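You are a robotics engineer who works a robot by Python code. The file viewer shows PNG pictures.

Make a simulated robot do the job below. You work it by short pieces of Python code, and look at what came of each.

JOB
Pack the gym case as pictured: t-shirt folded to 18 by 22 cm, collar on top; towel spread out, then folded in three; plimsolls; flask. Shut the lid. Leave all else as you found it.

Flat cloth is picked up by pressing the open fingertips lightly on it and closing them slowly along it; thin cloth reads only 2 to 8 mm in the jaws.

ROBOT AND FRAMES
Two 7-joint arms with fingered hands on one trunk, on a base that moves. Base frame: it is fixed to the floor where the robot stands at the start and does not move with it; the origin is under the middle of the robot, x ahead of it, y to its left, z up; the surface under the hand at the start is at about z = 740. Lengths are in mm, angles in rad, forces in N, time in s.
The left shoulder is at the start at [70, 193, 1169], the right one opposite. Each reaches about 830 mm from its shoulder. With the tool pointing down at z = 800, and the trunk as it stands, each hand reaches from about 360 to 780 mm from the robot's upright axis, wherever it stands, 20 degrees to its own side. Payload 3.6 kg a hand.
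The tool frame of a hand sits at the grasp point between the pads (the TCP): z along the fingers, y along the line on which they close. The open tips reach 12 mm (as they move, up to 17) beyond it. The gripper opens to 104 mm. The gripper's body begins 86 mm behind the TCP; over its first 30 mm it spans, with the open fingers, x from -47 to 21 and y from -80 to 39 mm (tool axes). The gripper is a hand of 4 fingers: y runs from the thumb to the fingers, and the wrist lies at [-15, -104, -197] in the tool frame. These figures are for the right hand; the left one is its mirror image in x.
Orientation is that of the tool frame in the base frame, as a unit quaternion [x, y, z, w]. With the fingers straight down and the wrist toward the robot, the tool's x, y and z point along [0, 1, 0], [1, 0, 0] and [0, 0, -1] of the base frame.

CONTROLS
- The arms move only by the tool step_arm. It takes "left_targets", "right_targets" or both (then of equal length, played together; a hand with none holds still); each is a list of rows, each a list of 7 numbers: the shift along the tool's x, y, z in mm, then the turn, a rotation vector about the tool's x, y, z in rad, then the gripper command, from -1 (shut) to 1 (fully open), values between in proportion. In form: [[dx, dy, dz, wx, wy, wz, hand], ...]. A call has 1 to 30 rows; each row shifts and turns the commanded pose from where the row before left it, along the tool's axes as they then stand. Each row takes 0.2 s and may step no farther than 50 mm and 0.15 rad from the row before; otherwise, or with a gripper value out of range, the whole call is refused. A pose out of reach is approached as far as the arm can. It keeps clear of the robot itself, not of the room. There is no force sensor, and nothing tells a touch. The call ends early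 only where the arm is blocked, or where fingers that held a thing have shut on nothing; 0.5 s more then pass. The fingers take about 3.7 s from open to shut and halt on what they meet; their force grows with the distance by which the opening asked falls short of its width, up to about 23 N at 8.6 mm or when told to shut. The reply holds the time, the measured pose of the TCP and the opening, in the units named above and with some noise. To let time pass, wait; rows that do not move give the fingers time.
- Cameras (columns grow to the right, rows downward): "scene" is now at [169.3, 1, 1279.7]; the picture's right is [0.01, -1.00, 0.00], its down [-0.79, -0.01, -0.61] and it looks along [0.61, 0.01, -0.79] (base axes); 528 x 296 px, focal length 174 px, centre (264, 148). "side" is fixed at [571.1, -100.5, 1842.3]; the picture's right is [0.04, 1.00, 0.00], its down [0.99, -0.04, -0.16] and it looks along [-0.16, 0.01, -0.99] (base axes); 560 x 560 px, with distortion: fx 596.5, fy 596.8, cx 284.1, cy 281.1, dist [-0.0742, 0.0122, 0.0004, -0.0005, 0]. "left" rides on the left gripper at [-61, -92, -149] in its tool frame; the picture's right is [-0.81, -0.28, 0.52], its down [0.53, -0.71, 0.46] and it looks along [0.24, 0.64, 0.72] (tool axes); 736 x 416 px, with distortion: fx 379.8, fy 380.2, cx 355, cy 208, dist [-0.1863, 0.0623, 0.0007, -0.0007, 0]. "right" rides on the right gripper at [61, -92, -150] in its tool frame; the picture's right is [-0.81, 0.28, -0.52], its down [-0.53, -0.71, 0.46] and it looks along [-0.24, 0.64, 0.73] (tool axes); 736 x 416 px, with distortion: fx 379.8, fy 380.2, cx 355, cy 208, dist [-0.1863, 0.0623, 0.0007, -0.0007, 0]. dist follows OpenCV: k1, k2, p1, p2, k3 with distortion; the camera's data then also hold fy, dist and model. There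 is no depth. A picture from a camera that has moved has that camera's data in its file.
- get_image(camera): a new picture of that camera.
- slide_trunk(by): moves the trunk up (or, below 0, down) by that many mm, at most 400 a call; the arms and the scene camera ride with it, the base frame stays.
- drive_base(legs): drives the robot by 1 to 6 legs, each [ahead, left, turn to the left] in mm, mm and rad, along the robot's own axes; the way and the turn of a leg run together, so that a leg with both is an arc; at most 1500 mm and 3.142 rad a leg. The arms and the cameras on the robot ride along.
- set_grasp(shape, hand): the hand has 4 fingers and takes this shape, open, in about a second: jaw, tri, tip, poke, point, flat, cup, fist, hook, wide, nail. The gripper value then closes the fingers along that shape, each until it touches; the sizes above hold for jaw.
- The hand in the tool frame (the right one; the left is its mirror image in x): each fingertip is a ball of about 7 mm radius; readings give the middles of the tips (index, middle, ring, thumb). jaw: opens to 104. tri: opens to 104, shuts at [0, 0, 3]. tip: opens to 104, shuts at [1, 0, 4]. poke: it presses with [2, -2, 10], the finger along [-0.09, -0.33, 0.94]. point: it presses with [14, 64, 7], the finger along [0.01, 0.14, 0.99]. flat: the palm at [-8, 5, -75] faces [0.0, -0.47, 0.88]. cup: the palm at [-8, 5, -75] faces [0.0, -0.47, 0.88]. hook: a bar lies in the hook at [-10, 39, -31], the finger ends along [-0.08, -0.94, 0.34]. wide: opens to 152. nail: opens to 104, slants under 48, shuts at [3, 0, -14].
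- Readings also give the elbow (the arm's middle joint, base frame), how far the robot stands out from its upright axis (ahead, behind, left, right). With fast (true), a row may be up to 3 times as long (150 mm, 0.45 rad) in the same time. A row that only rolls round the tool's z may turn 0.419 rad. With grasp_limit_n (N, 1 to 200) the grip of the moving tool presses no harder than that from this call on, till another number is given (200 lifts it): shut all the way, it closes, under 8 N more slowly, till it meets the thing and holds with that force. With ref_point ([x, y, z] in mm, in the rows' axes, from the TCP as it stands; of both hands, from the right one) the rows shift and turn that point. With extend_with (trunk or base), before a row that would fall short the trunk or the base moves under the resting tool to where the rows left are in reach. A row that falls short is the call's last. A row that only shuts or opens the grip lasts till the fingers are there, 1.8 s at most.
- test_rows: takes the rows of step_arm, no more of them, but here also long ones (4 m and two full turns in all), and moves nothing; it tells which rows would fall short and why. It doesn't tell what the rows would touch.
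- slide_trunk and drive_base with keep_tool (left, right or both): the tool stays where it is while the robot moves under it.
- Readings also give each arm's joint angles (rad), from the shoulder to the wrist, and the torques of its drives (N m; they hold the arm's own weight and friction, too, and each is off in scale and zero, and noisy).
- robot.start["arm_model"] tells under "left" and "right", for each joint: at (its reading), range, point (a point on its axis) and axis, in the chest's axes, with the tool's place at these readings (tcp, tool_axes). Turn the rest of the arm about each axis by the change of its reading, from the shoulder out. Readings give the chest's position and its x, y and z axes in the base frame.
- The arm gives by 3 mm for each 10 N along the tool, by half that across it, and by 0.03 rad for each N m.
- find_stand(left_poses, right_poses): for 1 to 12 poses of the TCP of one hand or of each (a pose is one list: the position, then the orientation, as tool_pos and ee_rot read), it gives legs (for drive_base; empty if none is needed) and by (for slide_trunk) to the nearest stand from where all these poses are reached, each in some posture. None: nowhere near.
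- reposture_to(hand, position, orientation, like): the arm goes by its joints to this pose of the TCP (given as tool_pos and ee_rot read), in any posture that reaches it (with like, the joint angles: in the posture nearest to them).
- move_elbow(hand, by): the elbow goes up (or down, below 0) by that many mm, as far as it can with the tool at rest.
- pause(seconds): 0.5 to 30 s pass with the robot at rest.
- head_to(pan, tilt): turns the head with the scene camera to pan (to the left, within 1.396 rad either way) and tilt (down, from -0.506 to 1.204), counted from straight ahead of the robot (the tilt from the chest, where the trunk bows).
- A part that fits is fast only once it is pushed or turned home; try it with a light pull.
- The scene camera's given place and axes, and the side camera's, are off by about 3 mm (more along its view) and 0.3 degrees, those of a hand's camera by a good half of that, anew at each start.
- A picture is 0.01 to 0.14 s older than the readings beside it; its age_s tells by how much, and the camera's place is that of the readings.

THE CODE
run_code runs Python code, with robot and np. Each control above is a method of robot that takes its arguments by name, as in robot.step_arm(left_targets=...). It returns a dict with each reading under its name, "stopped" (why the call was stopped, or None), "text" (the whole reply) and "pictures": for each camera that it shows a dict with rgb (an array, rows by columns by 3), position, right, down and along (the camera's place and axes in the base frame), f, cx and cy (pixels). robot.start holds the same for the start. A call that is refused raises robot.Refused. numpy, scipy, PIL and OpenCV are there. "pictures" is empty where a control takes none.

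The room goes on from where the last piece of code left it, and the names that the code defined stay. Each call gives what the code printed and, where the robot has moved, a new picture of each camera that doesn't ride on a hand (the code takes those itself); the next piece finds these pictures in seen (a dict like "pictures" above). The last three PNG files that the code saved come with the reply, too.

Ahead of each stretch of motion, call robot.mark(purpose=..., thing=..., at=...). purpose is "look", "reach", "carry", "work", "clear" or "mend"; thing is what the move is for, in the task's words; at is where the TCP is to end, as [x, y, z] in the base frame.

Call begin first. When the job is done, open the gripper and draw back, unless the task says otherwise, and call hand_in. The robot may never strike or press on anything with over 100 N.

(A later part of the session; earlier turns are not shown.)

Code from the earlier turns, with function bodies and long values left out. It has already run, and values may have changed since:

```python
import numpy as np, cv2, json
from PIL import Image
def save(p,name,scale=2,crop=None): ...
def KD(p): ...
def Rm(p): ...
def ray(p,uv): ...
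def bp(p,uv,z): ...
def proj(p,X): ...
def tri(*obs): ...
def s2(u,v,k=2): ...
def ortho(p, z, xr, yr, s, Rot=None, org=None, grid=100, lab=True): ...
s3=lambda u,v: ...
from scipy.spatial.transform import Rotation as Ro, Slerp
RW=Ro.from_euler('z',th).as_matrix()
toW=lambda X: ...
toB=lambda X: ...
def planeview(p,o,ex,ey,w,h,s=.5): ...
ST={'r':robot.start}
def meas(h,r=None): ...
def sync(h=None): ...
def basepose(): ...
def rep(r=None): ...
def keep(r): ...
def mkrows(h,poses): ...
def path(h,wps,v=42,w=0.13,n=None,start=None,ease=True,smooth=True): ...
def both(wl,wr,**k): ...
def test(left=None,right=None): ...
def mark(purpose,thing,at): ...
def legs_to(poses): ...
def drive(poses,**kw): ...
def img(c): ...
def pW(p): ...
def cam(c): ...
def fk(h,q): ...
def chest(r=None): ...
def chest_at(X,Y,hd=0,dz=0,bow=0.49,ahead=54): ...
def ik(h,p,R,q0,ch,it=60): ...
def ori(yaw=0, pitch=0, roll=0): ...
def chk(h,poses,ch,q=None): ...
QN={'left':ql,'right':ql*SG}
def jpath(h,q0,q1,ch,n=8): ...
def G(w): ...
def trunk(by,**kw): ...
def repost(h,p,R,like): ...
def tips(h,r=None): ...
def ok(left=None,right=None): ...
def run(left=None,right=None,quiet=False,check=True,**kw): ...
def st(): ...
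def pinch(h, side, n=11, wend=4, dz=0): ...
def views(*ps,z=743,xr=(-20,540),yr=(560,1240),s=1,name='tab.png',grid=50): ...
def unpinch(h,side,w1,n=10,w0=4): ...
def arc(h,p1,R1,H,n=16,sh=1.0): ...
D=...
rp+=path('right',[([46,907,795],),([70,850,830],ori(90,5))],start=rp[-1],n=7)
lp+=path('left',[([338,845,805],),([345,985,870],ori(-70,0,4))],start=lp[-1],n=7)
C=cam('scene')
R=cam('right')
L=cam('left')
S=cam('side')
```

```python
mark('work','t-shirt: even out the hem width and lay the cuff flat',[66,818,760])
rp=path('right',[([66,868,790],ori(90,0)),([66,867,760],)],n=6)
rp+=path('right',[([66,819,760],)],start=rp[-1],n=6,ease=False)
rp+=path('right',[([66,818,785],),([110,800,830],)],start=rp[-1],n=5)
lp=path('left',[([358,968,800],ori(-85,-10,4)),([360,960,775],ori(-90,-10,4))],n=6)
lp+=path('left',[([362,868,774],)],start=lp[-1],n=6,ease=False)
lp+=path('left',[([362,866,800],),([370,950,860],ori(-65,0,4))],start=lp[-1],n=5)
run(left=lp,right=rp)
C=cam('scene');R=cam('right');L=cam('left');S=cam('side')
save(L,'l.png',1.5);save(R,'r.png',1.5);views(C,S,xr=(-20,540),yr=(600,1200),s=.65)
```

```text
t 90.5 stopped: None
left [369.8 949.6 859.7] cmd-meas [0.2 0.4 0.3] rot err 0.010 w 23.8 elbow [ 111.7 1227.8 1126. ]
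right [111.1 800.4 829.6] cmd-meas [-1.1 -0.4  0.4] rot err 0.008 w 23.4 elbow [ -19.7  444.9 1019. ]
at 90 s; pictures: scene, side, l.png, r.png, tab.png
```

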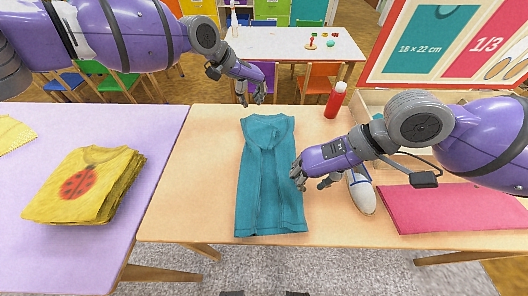

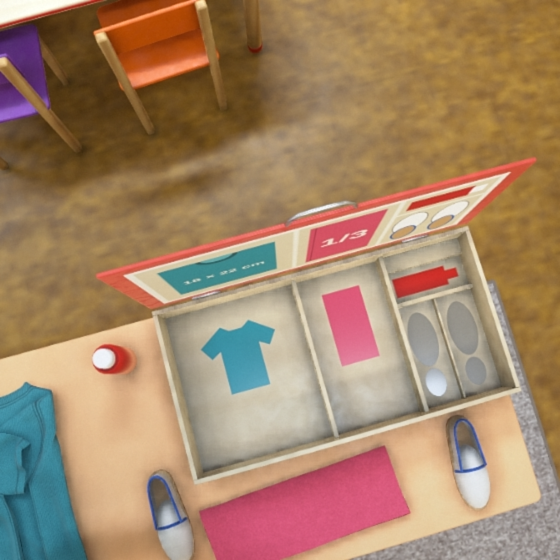

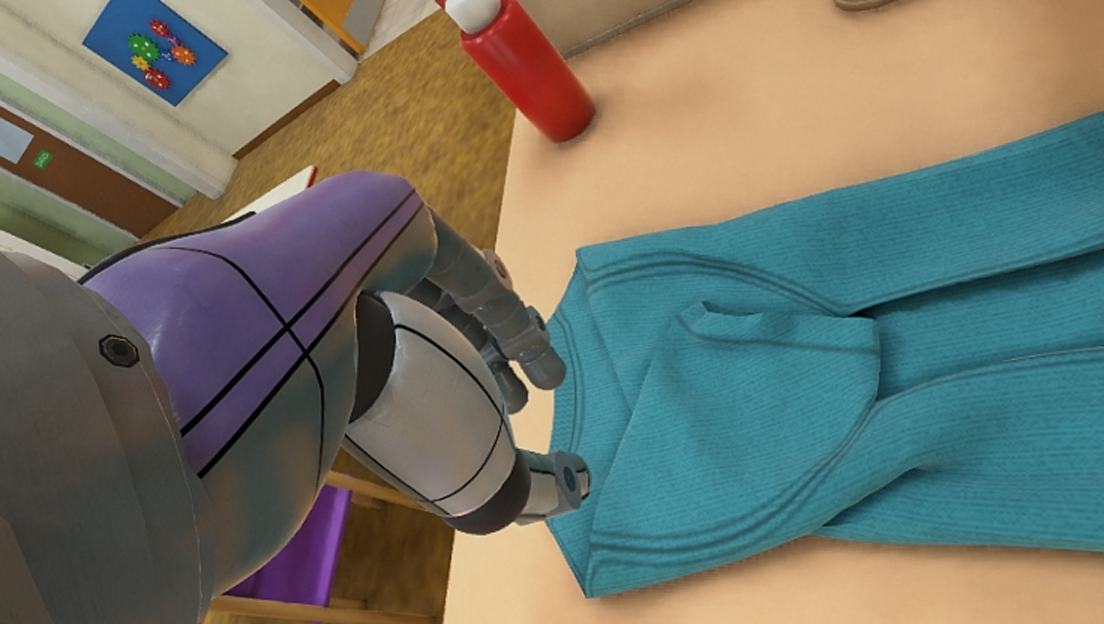

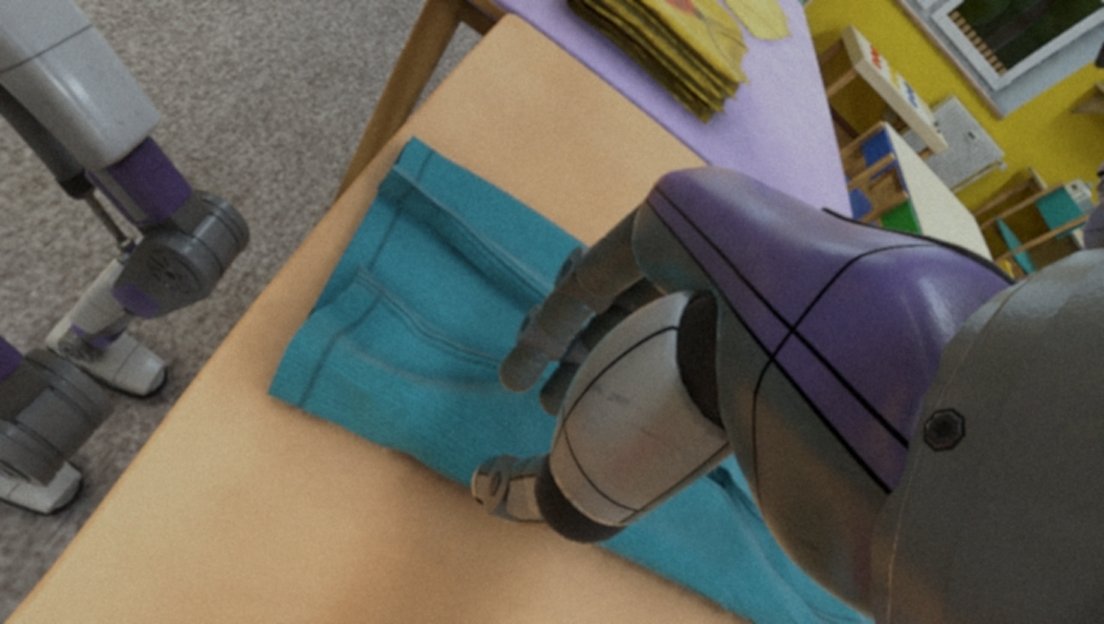

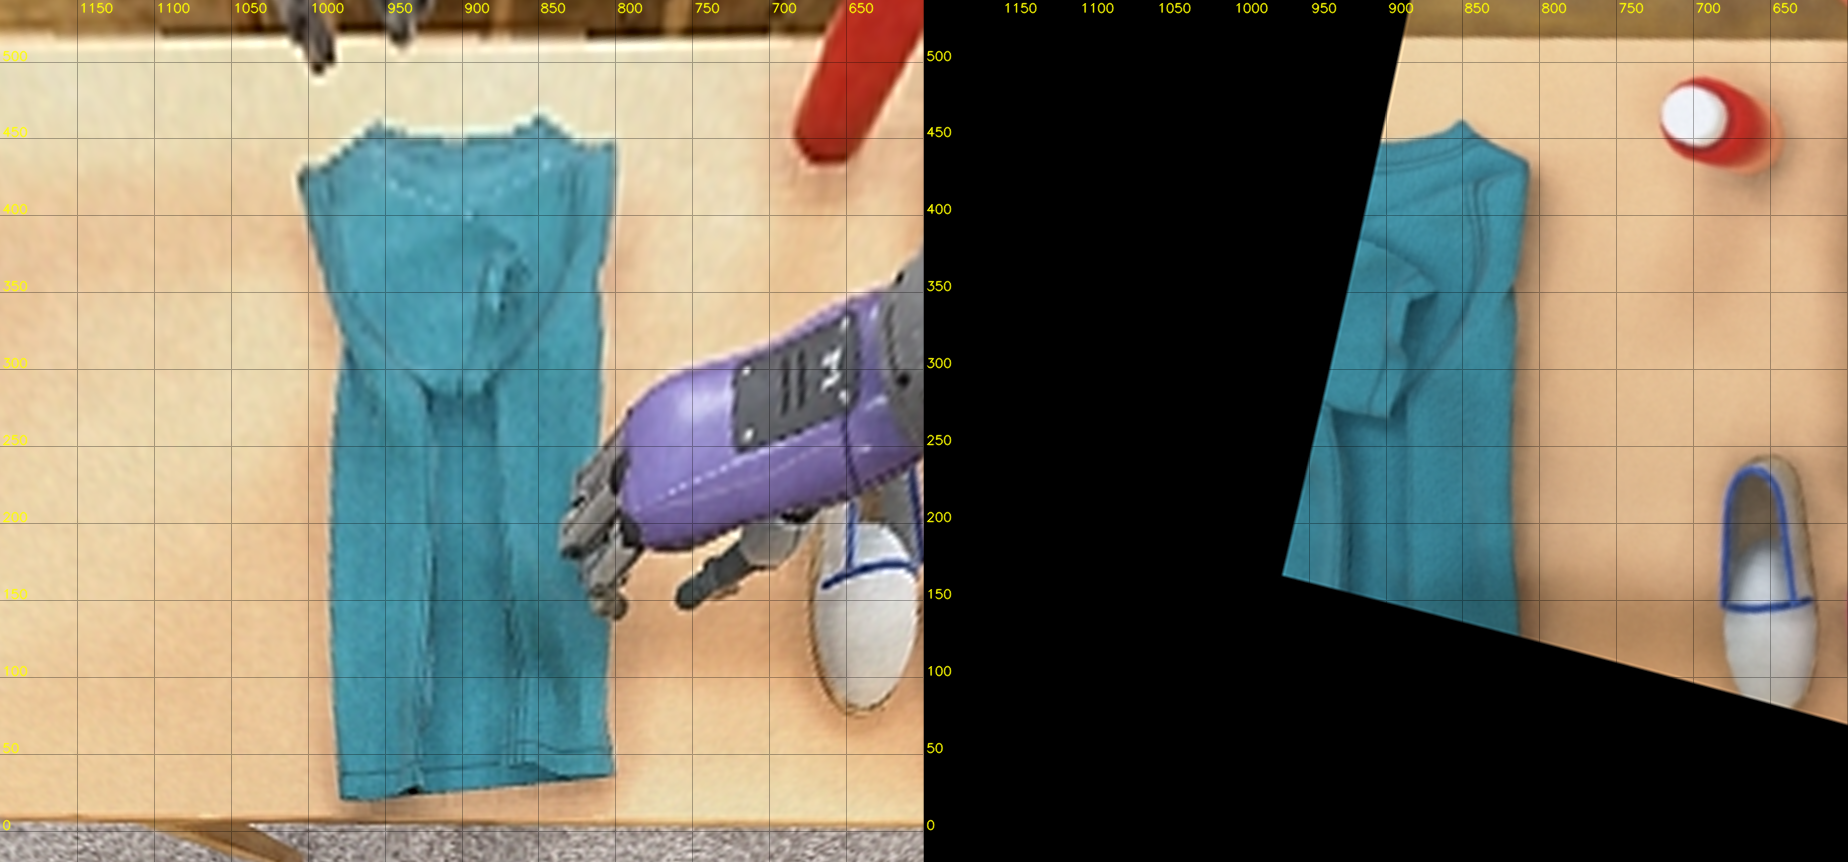

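```python
def poseB(p,R): return [float(x) for x in toB(p)]+[float(x) for x in Ro.from_matrix(RW@R).as_quat()]
def ch2(X,Y,hd=0,dz=-80):
    bow=0.49-dz*0.0011; return chest_at(X,Y,hd,dz*0.95,bow,54-dz*0.145)
Ls=[([412,985,756],ori(-15,-3,-8)),([235,975,945],ori(-20,10,-8)),([50,962,775],ori(-25,25,-8))]
Rs=[([420,819,756],ori(15,-3,8)),([245,822,945],ori(20,10,8)),([62,822,775],ori(25,25,8))]
for X,dz in((-310,-80),(-340,-80),(-300,0)):
    print(X,dz); chk('left',Ls,ch2(X,900,0,dz)); chk('right',Rs,ch2(X,900,0,dz))
r=robot.find_stand(left_poses=[poseB(*q) for q in Ls],right_poses=[poseB(*q) for q in Rs]); print(r['text'])
print('shoulder L',tri((L,s2(590,598,1.5)),(C,(240.5,119))),'shoulder R',tri((L,s2(578,250,1.5)),(S,(52,390))))
Image.fromarray(ortho(L,750,(300,500),(780,1030),.25,grid=20)).save('z.png')
```

```text
-310 -80
l [412. 985. 756.] err 27 0.08 margin 0.00 j3 q [ 2.23  0.11 -2.57  0.78 -0.42  0.39  3.  ] elbow [  85. 1111. 1094.] wrist [ 332. 1038.  963.]
l [235. 975. 945.] err 0 0.00 margin 0.42 j4 q [ 2.02  0.88 -1.33  2.09  1.01 -1.11  0.98] elbow [  -9. 1316. 1071.] wrist [ 121. 1061. 1117.]
l [ 50. 962. 775.] err 19 0.04 margin 0.00 j4 q [ 0.91  1.08 -1.24  2.51 -0.34 -0.91  1.31] elbow [-163. 1354.  932.] wrist [ -86. 1078.  897.]
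r [420. 819. 756.] err 0 0.00 margin 0.61 j2 q [ 1.77  0.21 -1.11  0.67  1.1  -0.89  0.16] elbow [ 66. 668. 989.] wrist [340. 754. 954.]
r [245. 822. 945.] err 0 0.00 margin 0.46 j4 q [ 1.84  0.83 -1.11  2.05  0.98 -1.2   0.87] elbow [  -5.  494. 1036.] wrist [ 131.  736. 1117.]
r [ 62. 822. 775.] err 8 0.02 margin 0.00 j4 q [ 0.83  1.12 -1.12  2.51 -0.28 -0.83  1.28] elbow [-175.  438.  941.] wrist [-77. 708. 902.]
-340 -80
l [412. 985. 756.] err 5 0.03 margin 0.00 j7 q [ 1.91  0.06 -1.55  0.26 -1.43  0.76  3.  ] elbow [  47. 1081. 1020.] wrist [ 327. 1050.  953.]
l [235. 975. 945.] err 7 0.07 margin 0.00 j5 q [ 1.28 -0.14  0.    1.97 -2.86  1.9   3.  ] elbow [ -36. 1049.  874.] wrist [ 121. 1062. 1117.]
l [ 50. 962. 775.] err 0 0.00 margin 0.03 j4 q [ 0.15 -0.21  0.01  2.48 -2.63  1.19  2.57] elbow [-358. 1029.  802.] wrist [ -92. 1075.  906.]
r [420. 819. 756.] err 18 0.01 margin 0.30 j4 q [ 1.85  0.07 -1.21  0.33  1.32 -0.82 -0.04] elbow [  45.  713. 1010.] wrist [324. 756. 949.]
r [245. 822. 945.] err 0 0.00 margin 0.59 j4 q [ 1.88  0.79 -1.15  1.93  1.01 -1.15  0.8 ] elbow [ -25.  504. 1041.] wrist [ 131.  736. 1117.]
r [ 62. 822. 775.] err 0 0.00 margin 0.06 j4 q [ 0.92  1.09 -1.11  2.46 -0.17 -0.79  1.25] elbow [-189.  443.  939.] wrist [-80. 709. 906.]
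-300 0
l [412. 985. 756.] err 0 0.00 margin 0.04 j4 q [ 1.69 -0.04 -1.5   0.07 -1.36  0.65  2.85] elbow [  62. 1052. 1059.] wrist [ 332. 1050.  954.]
l [235. 975. 945.] err 179 0.57 margin 0.00 j2 q [ 2.03 -0.4  -1.76  0.03 -1.66  1.19 -3.  ] elbow [  47.  944. 1155.] wrist [ 320.  849. 1149.]
l [ 50. 962. 775.] err 392 0.91 margin 0.00 j2 q [ 2.02 -0.4  -1.87  0.03 -1.8   1.16 -3.  ] elbow [  47.  945. 1149.] wrist [ 320.  849. 1143.]
r [420. 819. 756.] err 10 0.00 margin 0.04 j4 q [ 1.68 -0.05 -1.14  0.07  1.4  -0.66 -0.28] elbow [  64.  749. 1064.] wrist [331. 755. 952.]
r [245. 822. 945.] err 547 3.00 margin 0.00 j1 q [ 2.97 -0.4  -1.09  0.03  1.3  -1.68 -3.  ] elbow [ -68.  853. 1396.] wrist [ 107.  950. 1605.]
r [ 62. 822. 775.] err 738 3.07 margin 0.00 j1 q [ 2.97 -0.4  -1.03  0.03  1.33 -1.7  -3.  ] elbow [ -69.  852. 1397.] wrist [ 107.  950. 1606.]
legs: [[75.0, 0.0, 0.0]]
by: 100.0
shoulder L (array([ 406.5, 1000.2,  759.6]), [array([-0.5, -1.1]), array([-0.2,  0.1])]) shoulder R (array([430.9, 800.3, 753.4]), [array([-2.3,  1.2]), array([0.9, 1. ])])
at 90 s; pictures: scene, side, z.png
```

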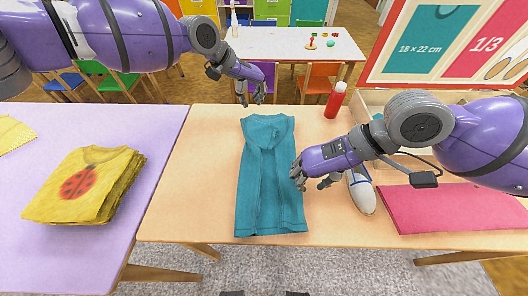

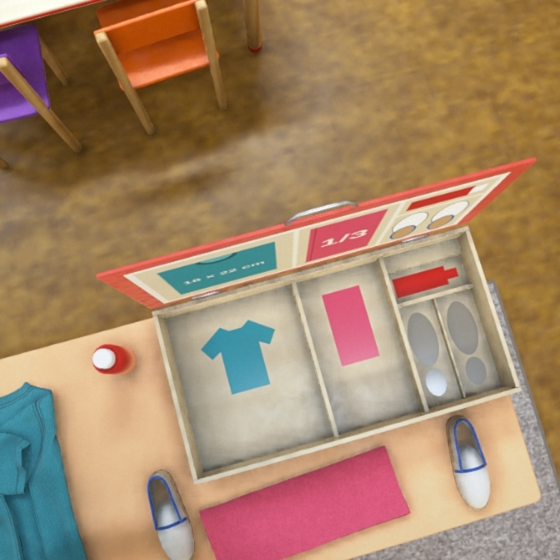

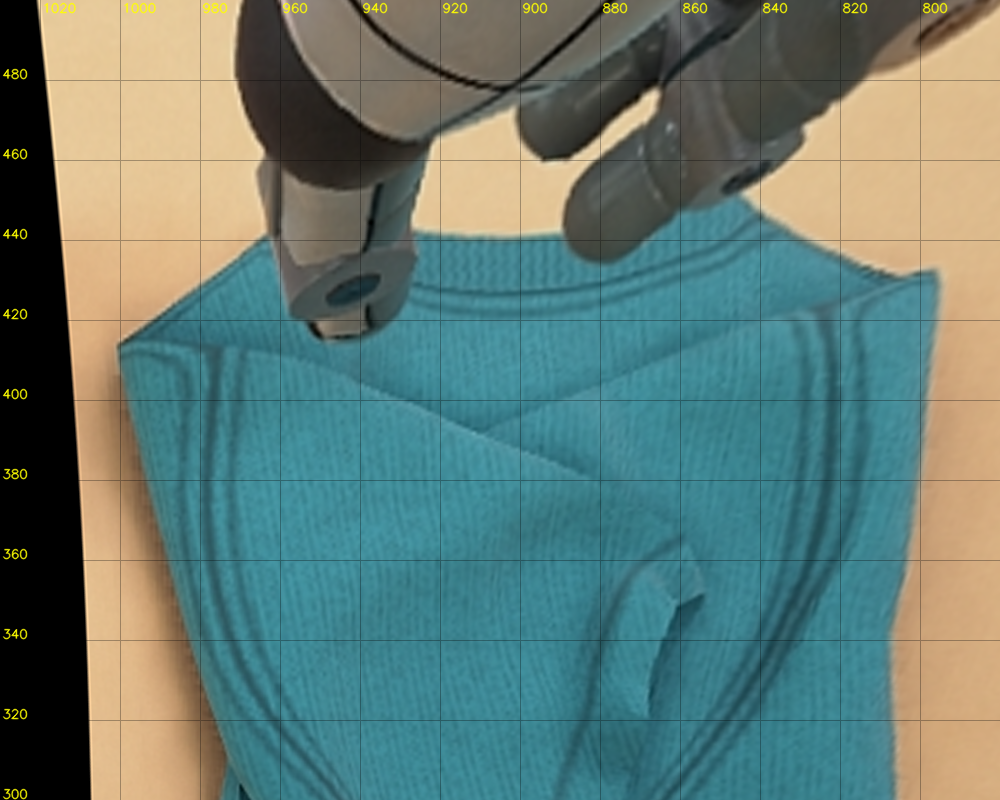

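```python
def chkpath(h,poses,ch,q=None,every=4):
    q=np.array(q if q is not None else QN[h]); worst=(9,None); em=0
    for i,P_ in enumerate(poses):
        q,ep,er,mg,pts=ik(h,np.array(P_[0],float),P_[1],q,ch,it=60 if i==0 else 22); em=max(em,ep)
        if mg.min()<worst[0]: worst=(mg.min(),i,mg.argmin()+1)
        if every and (i%every==0 or i==len(poses)-1): print('  ',h[0],i,np.array(P_[0]).round(),'err %.0f'%ep,'mg %.2f j%d'%(mg.min(),mg.argmin()+1),np.round(q,2).tolist(),'elb',pts[3].round(),'wr',pts[5].round())
    print(h,'worst margin',worst,'max err %.0f'%em); return q
for dz in (0,40):
  for pit in (15,28):
    print('dz',dz,'pitch',pit)
    pl=path('left',[([235,975,945],ori(-20,8,-8)),([50,962,775],ori(-25,pit,-8))],start=[np.array([410,985,756.]),ori(-15,-3,-8),0])
    chkpath('left',pl,ch2(-252,904,0,dz),every=6)
```

```text
dz 0 pitch 15
   l 0 [398. 984. 782.] err 0 mg 0.79 j2 [1.39, 0.39, -0.98, 1.16, 0.8, -0.95, 0.4] elb [  64. 1192.  997.] wr [ 316. 1051.  979.]
   l 6 [261. 977. 941.] err 0 mg 0.38 j4 [1.51, 0.82, -1.08, 2.13, 0.8, -1.21, 0.92] elb [  24. 1308. 1061.] wr [ 156. 1058. 1121.]
   l 12 [115. 967. 872.] err 27 mg 0.00 j4 [1.11, 1.01, -1.23, 2.51, 0.19, -1.15, 1.17] elb [ -62. 1346. 1021.] wr [  13. 1066. 1027.]
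   l 15 [ 50. 962. 775.] err 0 mg 0.07 j4 [0.6, 0.98, -1.21, 2.44, -0.34, -0.92, 1.21] elb [-148. 1340.  974.] wr [ -69. 1064.  935.]
left worst margin (np.float64(0.0), 11, np.int64(4)) max err 27
dz 0 pitch 28
   l 0 [398. 984. 782.] err 0 mg 0.79 j2 [1.39, 0.39, -0.98, 1.16, 0.8, -0.95, 0.4] elb [  64. 1192.  997.] wr [ 316. 1051.  979.]
   l 6 [261. 977. 941.] err 0 mg 0.38 j4 [1.51, 0.82, -1.08, 2.13, 0.8, -1.21, 0.92] elb [  24. 1308. 1061.] wr [ 156. 1058. 1121.]
   l 12 [115. 967. 872.] err 32 mg 0.00 j4 [0.92, 1.05, -1.18, 2.51, -0.09, -1.02, 1.22] elb [ -95. 1353. 1011.] wr [  -9. 1077. 1000.]
   l 15 [ 50. 962. 775.] err 0 mg 0.16 j4 [0.35, 0.97, -1.08, 2.35, -0.83, -0.7, 1.45] elb [-194. 1340.  973.] wr [ -98. 1078.  897.]
left worst margin (np.float64(0.0), 10, np.int64(4)) max err 32
dz 40 pitch 15
   l 0 [398. 984. 782.] err 0 mg 0.73 j2 [1.32, 0.33, -0.98, 1.01, 0.81, -0.85, 0.32] elb [  58. 1174. 1027.] wr [ 316. 1051.  979.]
   l 6 [261. 977. 941.] err 0 mg 0.44 j4 [1.33, 0.79, -1.04, 2.08, 0.71, -1.17, 0.86] elb [   7. 1300. 1069.] wr [ 156. 1058. 1121.]
   l 12 [115. 967. 872.] err 0 mg 0.04 j4 [0.89, 0.97, -1.15, 2.47, 0.11, -1.06, 1.1] elb [ -90. 1338. 1033.] wr [  -1. 1063. 1038.]
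   l 15 [ 50. 962. 775.] err 0 mg 0.21 j4 [0.45, 0.91, -1.12, 2.3, -0.38, -0.8, 1.18] elb [-172. 1327.  997.] wr [ -69. 1064.  935.]
left worst margin (np.float64(0.043776734289640906), 12, np.int64(4)) max err 0
dz 40 pitch 28
   l 0 [398. 984. 782.] err 0 mg 0.73 j2 [1.32, 0.33, -0.98, 1.01, 0.81, -0.85, 0.32] elb [  58. 1174. 1027.] wr [ 316. 1051.  979.]
   l 6 [261. 977. 941.] err 0 mg 0.44 j4 [1.33, 0.79, -1.04, 2.08, 0.71, -1.17, 0.86] elb [   7. 1300. 1069.] wr [ 156. 1058. 1121.]
   l 12 [115. 967. 872.] err 0 mg 0.05 j4 [0.71, 0.99, -1.09, 2.46, -0.16, -0.91, 1.17] elb [-123. 1343. 1026.] wr [ -22. 1072. 1014.]
   l 15 [ 50. 962. 775.] err 0 mg 0.31 j4 [0.18, 0.87, -0.93, 2.2, -0.89, -0.55, 1.45] elb [-227. 1319.  991.] wr [ -98. 1078.  897.]
left worst margin (np.float64(0.038989004999391064), 11, np.int64(4)) max err 0
at 90 s; pictures: none, as the robot has not moved
```

```python
mark('reach','t-shirt, both shoulders',[404,976,754])
trunk(125,keep_tool='both'); rep()
D=both([([400,978,815],ori(-22,-2,-6),G(30)),([404,976,778],ori(-15,-3,-8))],[([330,805,835],ori(35,0,5),G(30)),([411,821,778],ori(15,-3,8))])
run(**D); st()
R=cam('right');L=cam('left')
save(L,'l.png',1.5);save(R,'r.png',1.5)
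Image.fromarray(np.hstack([ortho(p,752,(300,500),(780,1030),.28,grid=20) for p in (L,R)])).save('z.png')
```

```text
chest [-213.2  903.4 1226.5] bow 0.409 None [-448.0, 88.0]
t 93.1 stopped: None
left [370.  949.9 858.4] cmd-meas [0. 0. 0.] rot err 0.000 w 23.8 elbow [  99.7 1186.5 1168. ]
right [110.5 800.9 828.4] cmd-meas [0. 0. 0.] rot err 0.000 w 23.4 elbow [ -35.9  467.3 1101. ]
left hand would fall short: row 10, 12 (row 10: joint 3, 7 at its end (1 is at the shoulder); short by 4.0 mm and 0.052 rad; another posture of the arm reaches the last pose; with extend_with the robot looks for a place from which the rows are in reach)
left fingertips at the last pose, as now bent (base frame): [[633.0, -680.0, 775.0], [632.0, -697.0, 773.0], [631.0, -713.0, 774.0], [671.0, -687.0, 777.0]]
right fingertips at the last pose, as now bent (base frame): [[594.0, -552.0, 776.0], [586.0, -537.0, 773.0], [578.0, -523.0, 775.0], [625.0, -528.0, 778.0]]
Traceback (most recent call last):
  File "code34", line 5, in <module>
    run(**D); st()
    ~~~^^^^^
  File "code14", line 21, in run
    if check: assert ok(left,right),'not in reach'
                     ~~^^^^^^^^^^^^
AssertionError: not in reach
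at 93 s; pictures: scene, side
```

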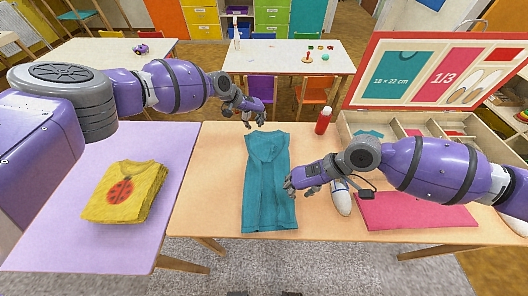

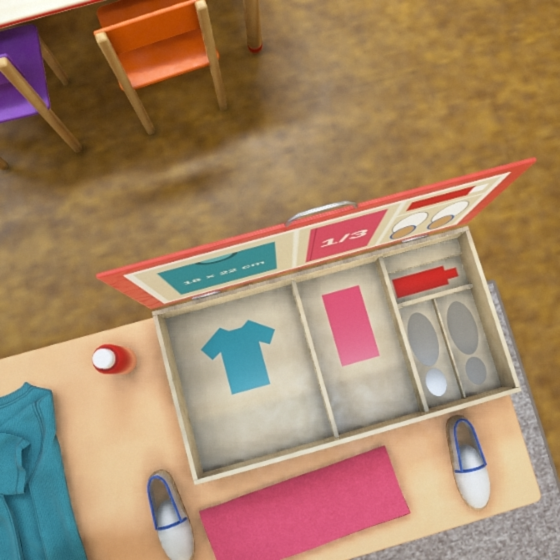

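```python
for h in ('left','right'):
    print(ST['r'][h+'_joint angles'])
    p,R_=meas(h); chk(h,[(p,R_)],chest(),QN[h])
print(ST['r']['text'][-700:])
```

```text
[1.843, 0.375, -1.922, 1.04, -1.051, 0.585, 2.363]
l [370.  949.9 858.4] err 0 0.00 margin 0.74 j2 q [ 1.44  0.34 -1.05  1.04  1.32 -0.99 -0.7 ] elbow [  70. 1178. 1074.] wrist [ 327. 1046. 1056.]
[1.314, 0.986, -1.421, 2.002, 1.489, -0.819, -0.721]
r [110.5 800.9 828.4] err 0 0.00 margin 0.51 j4 q [ 1.1   0.95 -1.15  2.    1.43 -0.95 -0.74] elbow [ -54.  473. 1070.] wrist [ 125.  696. 1025.]
20.0, 1168.0]
right_tool_pos: [895.5, -447.6, 828.4]
right_ee_rot: [0.993, 0.114, 0.002, 0.002]
right_grip_width: 23.4
right_shape: jaw
right_fingertips: [[5.7, 19.9, 4.5], [-10.9, 19.2, 4.8], [-27.3, 19.3, 0.6], [0.3, -20.3, 3.4]]
right_joint angles: [1.314, 0.986, -1.421, 2.002, 1.489, -0.819, -0.721]
right_joint torques: [10.95, 4.55, 5.52, 3.03, 0.36, 0.4, 0.08]
right_elbow: [960.0, -89.0, 1101.0]
trunk travel left (down, up): [-448.0, 88.0]
robot x, y, heading: [1272.1, -463.1, -2.898]
stands out: [680.0, 260.0, 360.0, 500.0]
chest position: [1234.2, -471.7, 1226.5]
chest axes: [[-0.8908, -0.2192, -0.398], [0.2389, -0.971, 0.0], [-0.3865, -0.0951, 0.9174]]
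head pan, tilt: [0.012, 0.913]
at 93 s; pictures: none, as the robot has not moved
```

```python
qL=chk('left',[([402,977,810],ori(-15,-3,-8))],chest(),QN['left'])
jpath('left',ST['r']['left_joint angles'],qL,chest(),9)
```

```text
l [402. 977. 810.] err 0 0.00 margin 0.68 j2 q [ 1.36  0.28 -1.    0.94  0.85 -0.88  0.31] elbow [  62. 1161. 1052.] wrist [ 322. 1042. 1008.]
0.00 [370. 950. 858.] z-axis [ 0.1  0.  -1. ] wrist [ 327. 1046. 1055.] elbow [ 100. 1187. 1168.]
0.12 [398. 895. 893.] z-axis [ 0.2 -0.2 -0.9] wrist [ 326. 1035. 1052.] elbow [  98. 1182. 1153.]
0.25 [435. 872. 929.] z-axis [ 0.4 -0.3 -0.9] wrist [ 325. 1027. 1048.] elbow [  96. 1178. 1138.]
0.38 [471. 879. 952.] z-axis [ 0.5 -0.4 -0.8] wrist [ 325. 1022. 1045.] elbow [  92. 1174. 1123.]
0.50 [497. 907. 954.] z-axis [ 0.6 -0.3 -0.8] wrist [ 325. 1020. 1040.] elbow [  88. 1171. 1108.]
0.62 [506. 942. 930.] z-axis [ 0.5 -0.2 -0.8] wrist [ 325. 1021. 1035.] elbow [  83. 1168. 1094.]
0.75 [492. 970. 890.] z-axis [ 0.4 -0.1 -0.9] wrist [ 324. 1025. 1028.] elbow [  76. 1165. 1080.]
0.88 [455. 983. 845.] z-axis [ 0.2 -0.1 -1. ] wrist [ 324. 1033. 1019.] elbow [  69. 1163. 1066.]
1.00 [402. 977. 810.] z-axis [-0.1 -0.1 -1. ] wrist [ 322. 1042. 1008.] elbow [  62. 1161. 1052.]
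at 93 s; pictures: none, as the robot has not moved
```

```python
repost('left',[402,977,810],ori(-15,-3,-8),qL)
D=both([([404,976,778],ori(-15,-3,-8),G(30))],[([330,805,835],ori(35,0,5),G(30)),([411,821,778],ori(15,-3,8))])
run(**D); st()
R=cam('right');L=cam('left')
save(L,'l.png',1.5);save(R,'r.png',1.5)
Image.fromarray(np.hstack([ortho(p,752,(300,500),(780,1030),.28,grid=20) for p in (L,R)])).save('z.png')
```

```text
Traceback (most recent call last):
  File "code37", line 2, in <module>
    repost('left',[402,977,810],ori(-15,-3,-8),qL)
    ~~~~~~^^^^^^^^^^^^^^^^^^^^^^^^^^^^^^^^^^^^^^^^
  File "code12", line 6, in repost
    r=keep(robot.reposture_to(hand=h,position=[float(x) for x in toB(p)],orientation=[float(x) for x in Ro.from_matrix(RW@R).as_quat()],like=[float(x) for x in like])); sync(h); rep(); print(r[h+'_joint angles']); return r
           ~~~~~~~~~~~~~~~~~~^^^^^^^^^^^^^^^^^^^^^^^^^^^^^^^^^^^^^^^^^^^^^^^^^^^^^^^^^^^^^^^^^^^^^^^^^^^^^^^^^^^^^^^^^^^^^^^^^^^^^^^^^^^^^^^^^^^^^^^^^^^^^^^^^^^^^^^^^
Refused: it found no way there; nothing moved
at 93 s; pictures: scene, side
```

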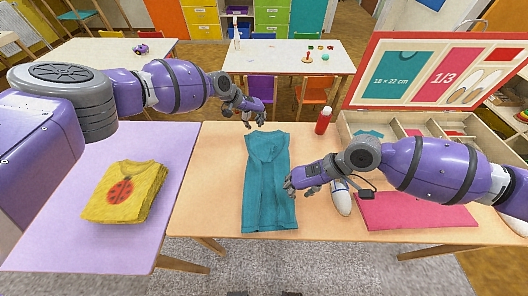

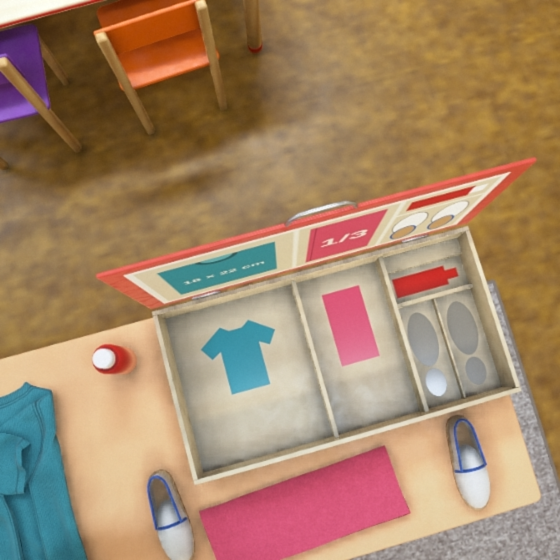

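```python
for p,R_ in [([400,977,850],ori(-25,-3,-8)),([390,970,870],ori(-45,0,-4)),([380,960,890],ori(-60,0,0))]:
    q,ep,er,mg,pts=ik('left',np.array(p,float),R_,QN['left'],chest())
    try:
        repost('left',p,R_,q); break
    except robot.Refused as e: print(p,e)
```

```text
t 96.0 stopped: None
left [399.9 977.3 849.8] cmd-meas [0. 0. 0.] rot err 0.000 w 23.8 elbow [  68.3 1171.4 1068. ]
right [110.9 800.7 829.2] cmd-meas [-0.4  0.2 -0.8] rot err 0.003 w 23.4 elbow [ -35.9  467.3 1101. ]
[1.41, 0.316, -0.97, 0.981, 1.005, -0.967, 0.079]
at 96 s; pictures: scene, side
```

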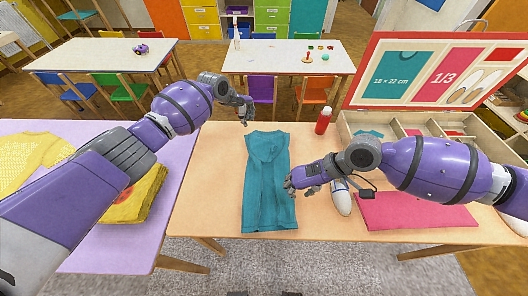

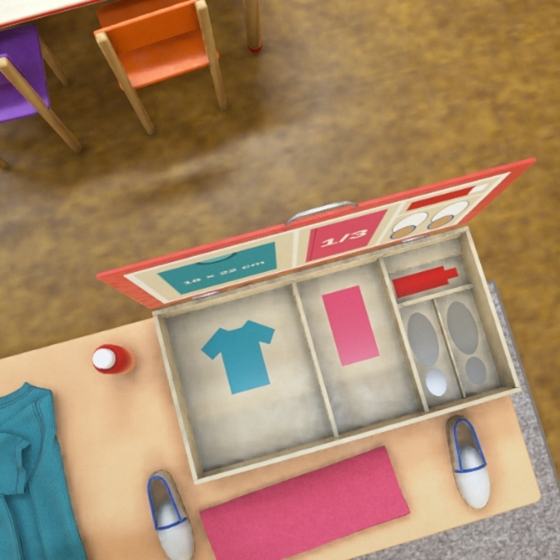

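```python
D=both([([404,976,778],ori(-15,-3,-8),G(30))],[([330,805,835],ori(35,0,5),G(30)),([411,821,778],ori(15,-3,8))])
run(**D); st()
for h in ('left','right'): print(ST['r'][h+'_joint angles'])
R=cam('right');L=cam('left')
save(L,'l.png',1.5);save(R,'r.png',1.5)
Image.fromarray(np.hstack([ortho(p,752,(300,500),(780,1030),.28,grid=20) for p in (L,R)])).save('z.png')
```

```text
t 98.9 stopped: None
left [403.7 975.7 777.9] cmd-meas [0.3 0.3 0.1] rot err 0.003 w 29.2 elbow [  60.4 1142.5 1044. ]
right [412.  821.1 780.3] cmd-meas [-1.  -0.1 -2.3] rot err 0.006 w 29.5 elbow [  75.1  655.6 1067. ]
left tips [[-6.1, 21.4, 4.4], [11.0, 21.1, 3.7], [28.4, 21.1, 0.4], [-0.6, -21.8, 3.1]] 
  W [[422.5, 963.8, 773.3], [426.5, 980.4, 771.7], [431.1, 997.5, 772.5], [382.3, 980.4, 776.0]] tau [17.47, 2.87, 4.66, 3.02, -0.25, 0.57, -0.03]
right tips [[5.8, 22.0, 3.2], [-11.5, 21.1, 4.6], [-27.3, 22.0, 0.1], [-1.2, -23.5, 3.0]] 
  W [[431.4, 832.8, 776.8], [434.8, 816.1, 773.1], [440.1, 800.7, 775.4], [389.4, 814.2, 778.4]] tau [17.48, 1.28, 3.23, 3.13, -0.01, 0.77, 0.01]
[1.332, 0.222, -0.981, 0.803, 0.85, -0.789, 0.232]
[1.435, 0.271, -1.234, 0.757, 1.068, -0.7, 0.258]
at 99 s; pictures: scene, side, l.png, r.png, z.png
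```

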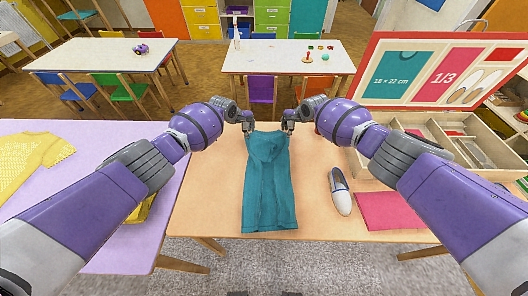

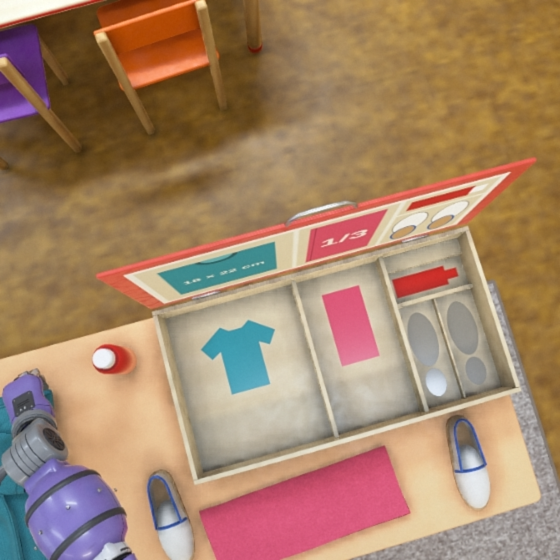

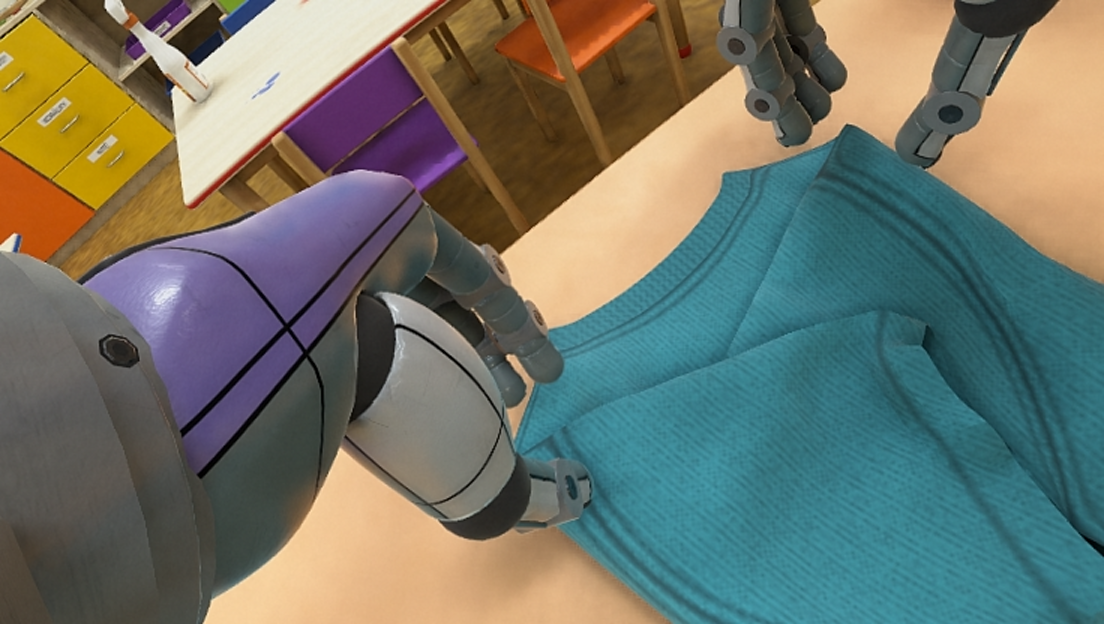

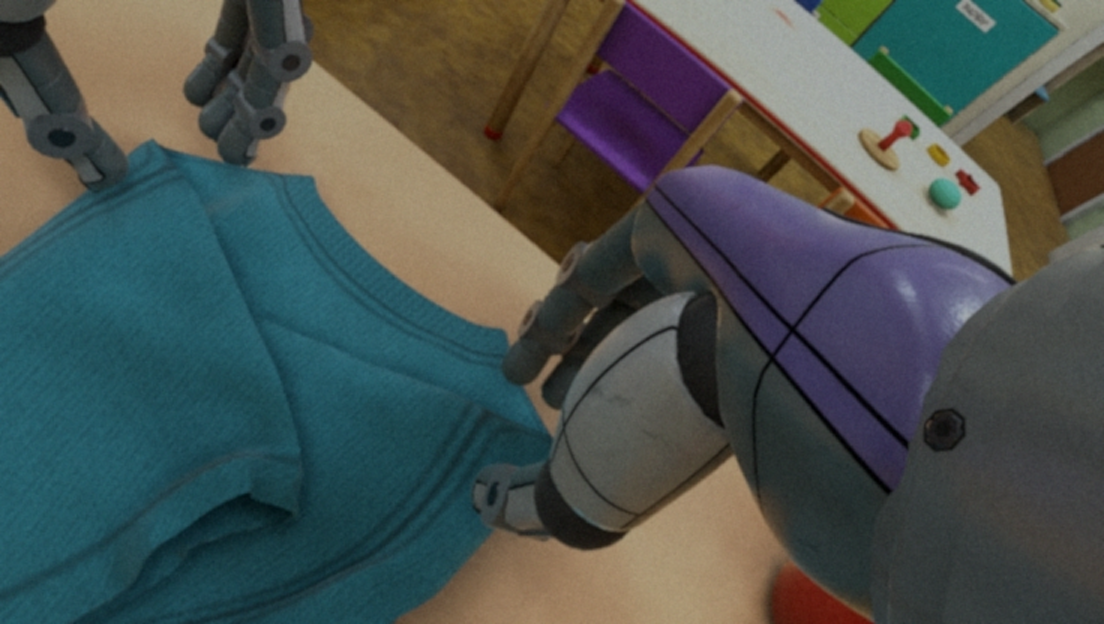

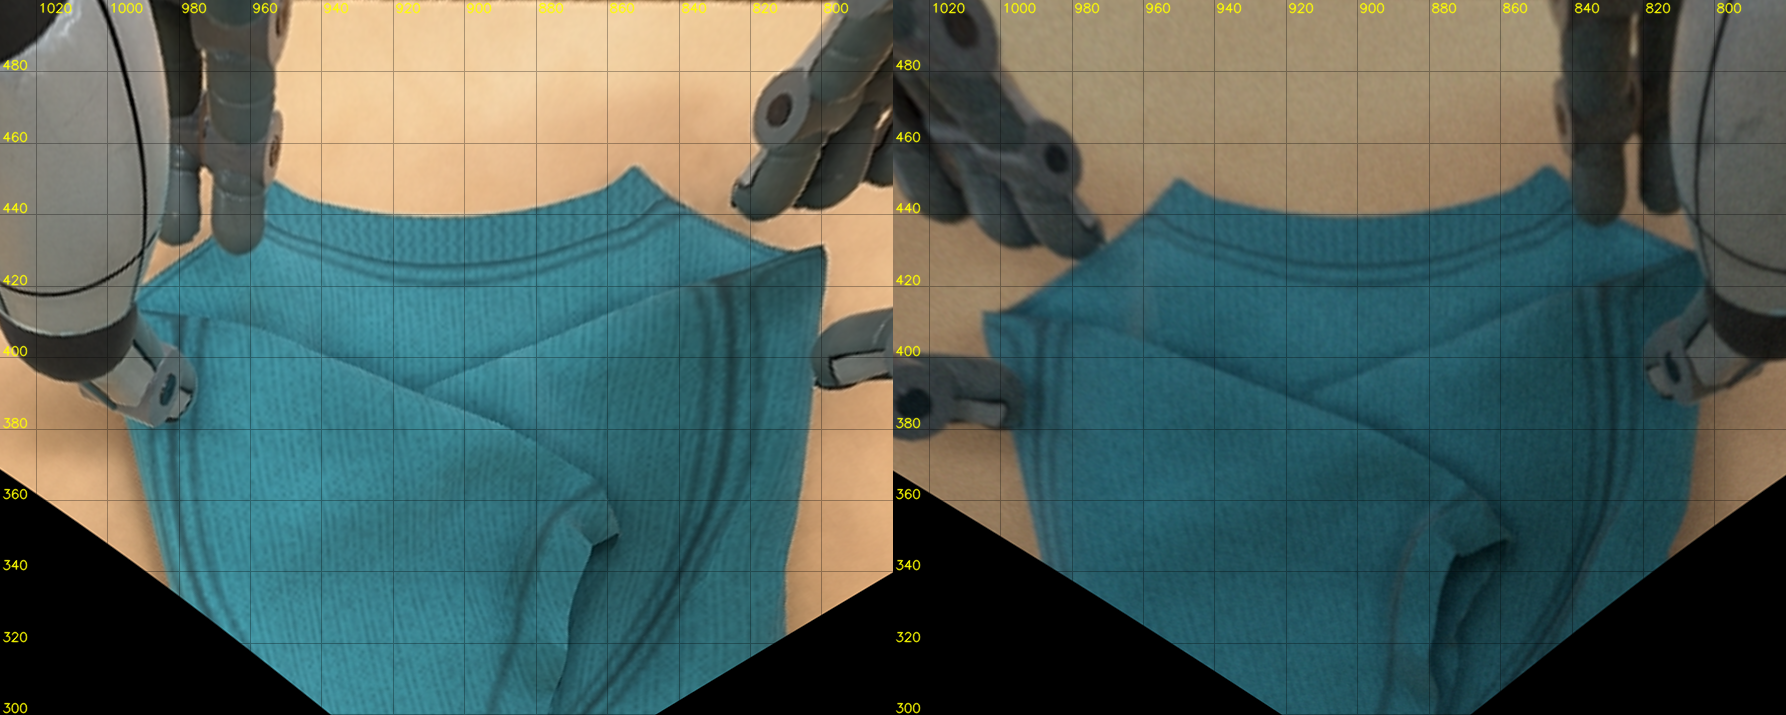

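```python
mark('work','t-shirt: pinch the shoulders and fold in half',[55,893,778])
run(**both([([404,976,752.5],ori(-15,-2,-8))],[([410,821,750.5],ori(15,-2,8))],v=8),quiet=True); st()
run(left=pinch('left',0,n=8),right=pinch('right',0,n=8)); st()
R=cam('right');L=cam('left')
save(L,'l.png',1.5);save(R,'r.png',1.5)
```

```text
left tips [[-6.1, 21.4, 4.4], [10.9, 21.2, 3.9], [28.4, 21.1, 0.4], [-0.2, -23.1, 3.1]] 
  W [[422.9, 963.1, 749.9], [427.0, 979.5, 748.1], [431.6, 996.7, 749.2], [381.5, 980.4, 751.8]] tau [15.14, 3.29, 3.26, 1.92, -0.32, 0.12, 0.07]
right tips [[5.8, 22.0, 3.2], [-10.7, 21.4, 3.2], [-27.3, 22.0, 0.1], [0.2, -23.2, 2.8]] 
  W [[431.0, 832.6, 751.0], [434.6, 816.7, 748.9], [439.6, 800.5, 749.8], [388.8, 815.4, 752.0]] tau [15.2, 1.09, 2.29, 2.27, 0.01, 0.18, 0.01]
t 103.1 stopped: None
left [404.2 975.4 753.5] cmd-meas [-0.2  0.6 -1. ] rot err 0.006 w 4.3 elbow [  59.  1128.4 1039. ]
right [410.9 821.2 753.1] cmd-meas [-0.9 -0.2 -2.6] rot err 0.011 w 5.8 elbow [  71.6  670.8 1056. ]
left tips [[-3.9, 10.6, 3.6], [10.0, 8.9, 3.8], [28.1, 4.4, 0.1], [-1.6, -2.8, 0.1]] 
  W [[413.2, 968.5, 750.2], [415.0, 982.2, 748.1], [415.5, 1001.2, 749.5], [401.1, 974.6, 753.7]] tau [15.72, 2.48, 3.57, 1.31, -0.3, 0.21, 0.02]
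right tips [[5.5, 11.0, 3.7], [-10.9, 9.0, 3.2], [-27.8, 5.4, 0.5], [1.5, -2.4, -0.2]] 
  W [[419.8, 829.8, 749.8], [422.1, 813.5, 748.2], [423.2, 796.0, 748.8], [408.2, 822.0, 753.6]] tau [16.29, 1.76, 2.8, 2.31, -0.15, 0.31, 0.03]
at 104 s; pictures: scene, side, l.png, r.png
```

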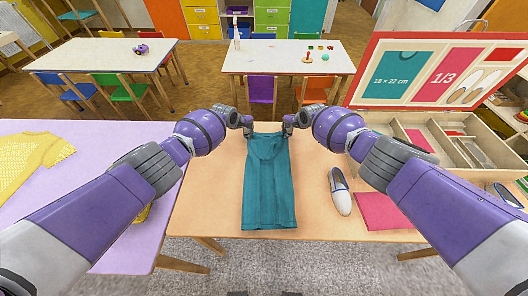

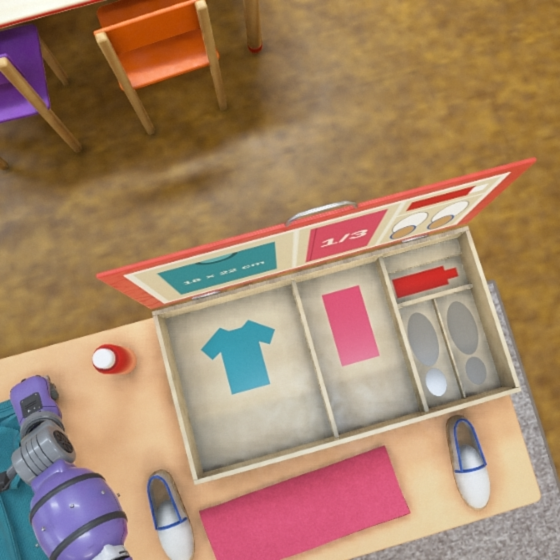

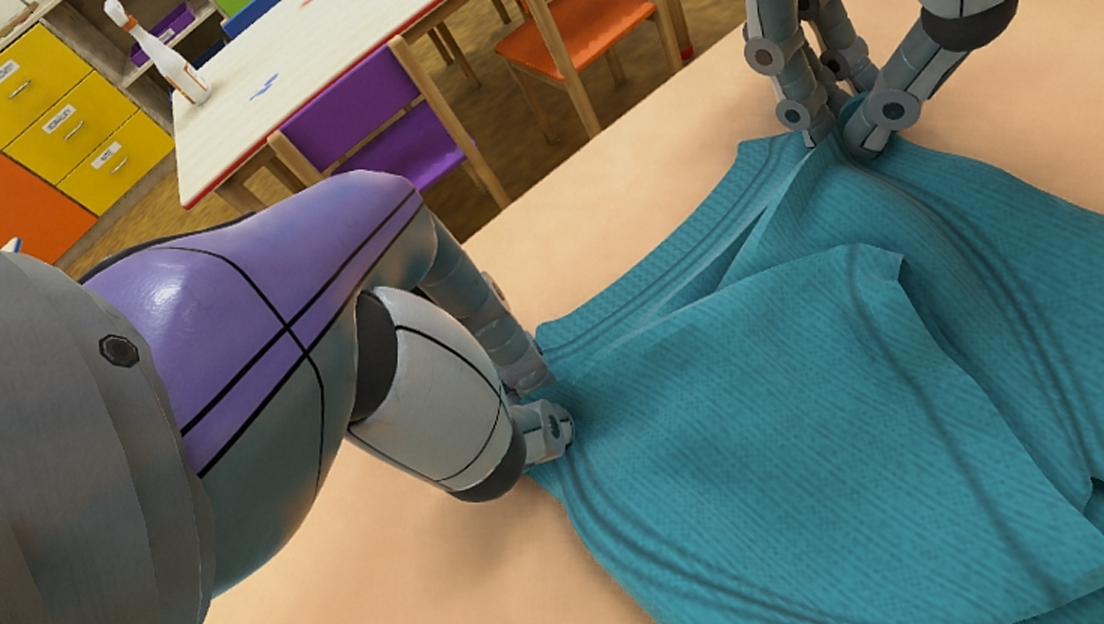

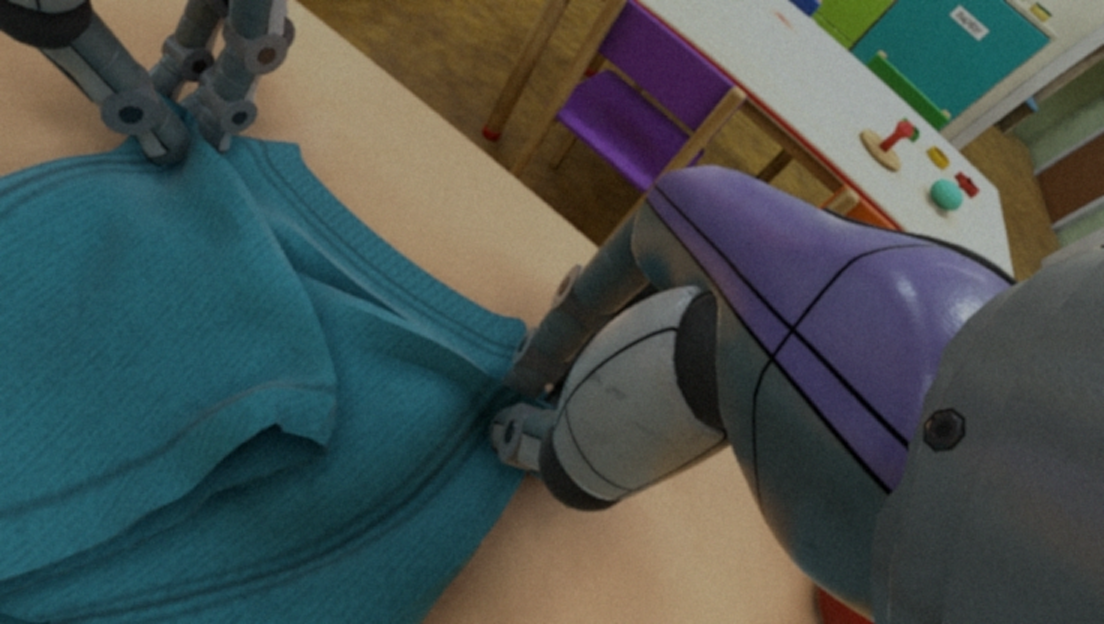

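```python
C=cam('scene'); print('hem',bp(C,(241,229.5),746),bp(C,(297.5,228),746))
wl=[([398,975,785],ori(-15,0,-8)),([335,974,855],ori(-17,4,-8)),([245,972,915],ori(-20,9,-8))]
wr=[([406,822,785],ori(15,0,8)),([345,821,855],ori(17,4,8)),([258,820,915],ori(20,9,8))]
wl2=[([150,970,868],ori(-24,16,-8)),([90,968,815],ori(-26,23,-8)),([56,967,782],ori(-27,28,-8))]
wr2=[([166,819,868],ori(24,16,8)),([108,818,815],ori(26,23,8)),([76,817,782],ori(27,28,8))]
print(ok(**both(wl+wl2,wr+wr2,v=24)))
run(**both(wl,wr,v=24))
C=cam('scene');R=cam('right');L=cam('left')
save(L,'l.png',1.5);save(R,'r.png',1.5);save(C,'c.png',5,(170,60,370,260))
```

```text
hem [ 28.2 978.9 746. ] [ 35.8 802.7 746. ]
True
t 106.3 stopped: None
left [244.6 972.5 914.1] cmd-meas [ 0.4 -0.5  0.9] rot err 0.007 w 1.1 elbow [ -32.1 1289.1 1033. ]
right [258.5 820.2 915.8] cmd-meas [-0.5 -0.2 -0.8] rot err 0.011 w 3.6 elbow [  -9.2  492.8 1090. ]
at 107 s; pictures: scene, side, l.png, r.png, c.png
```

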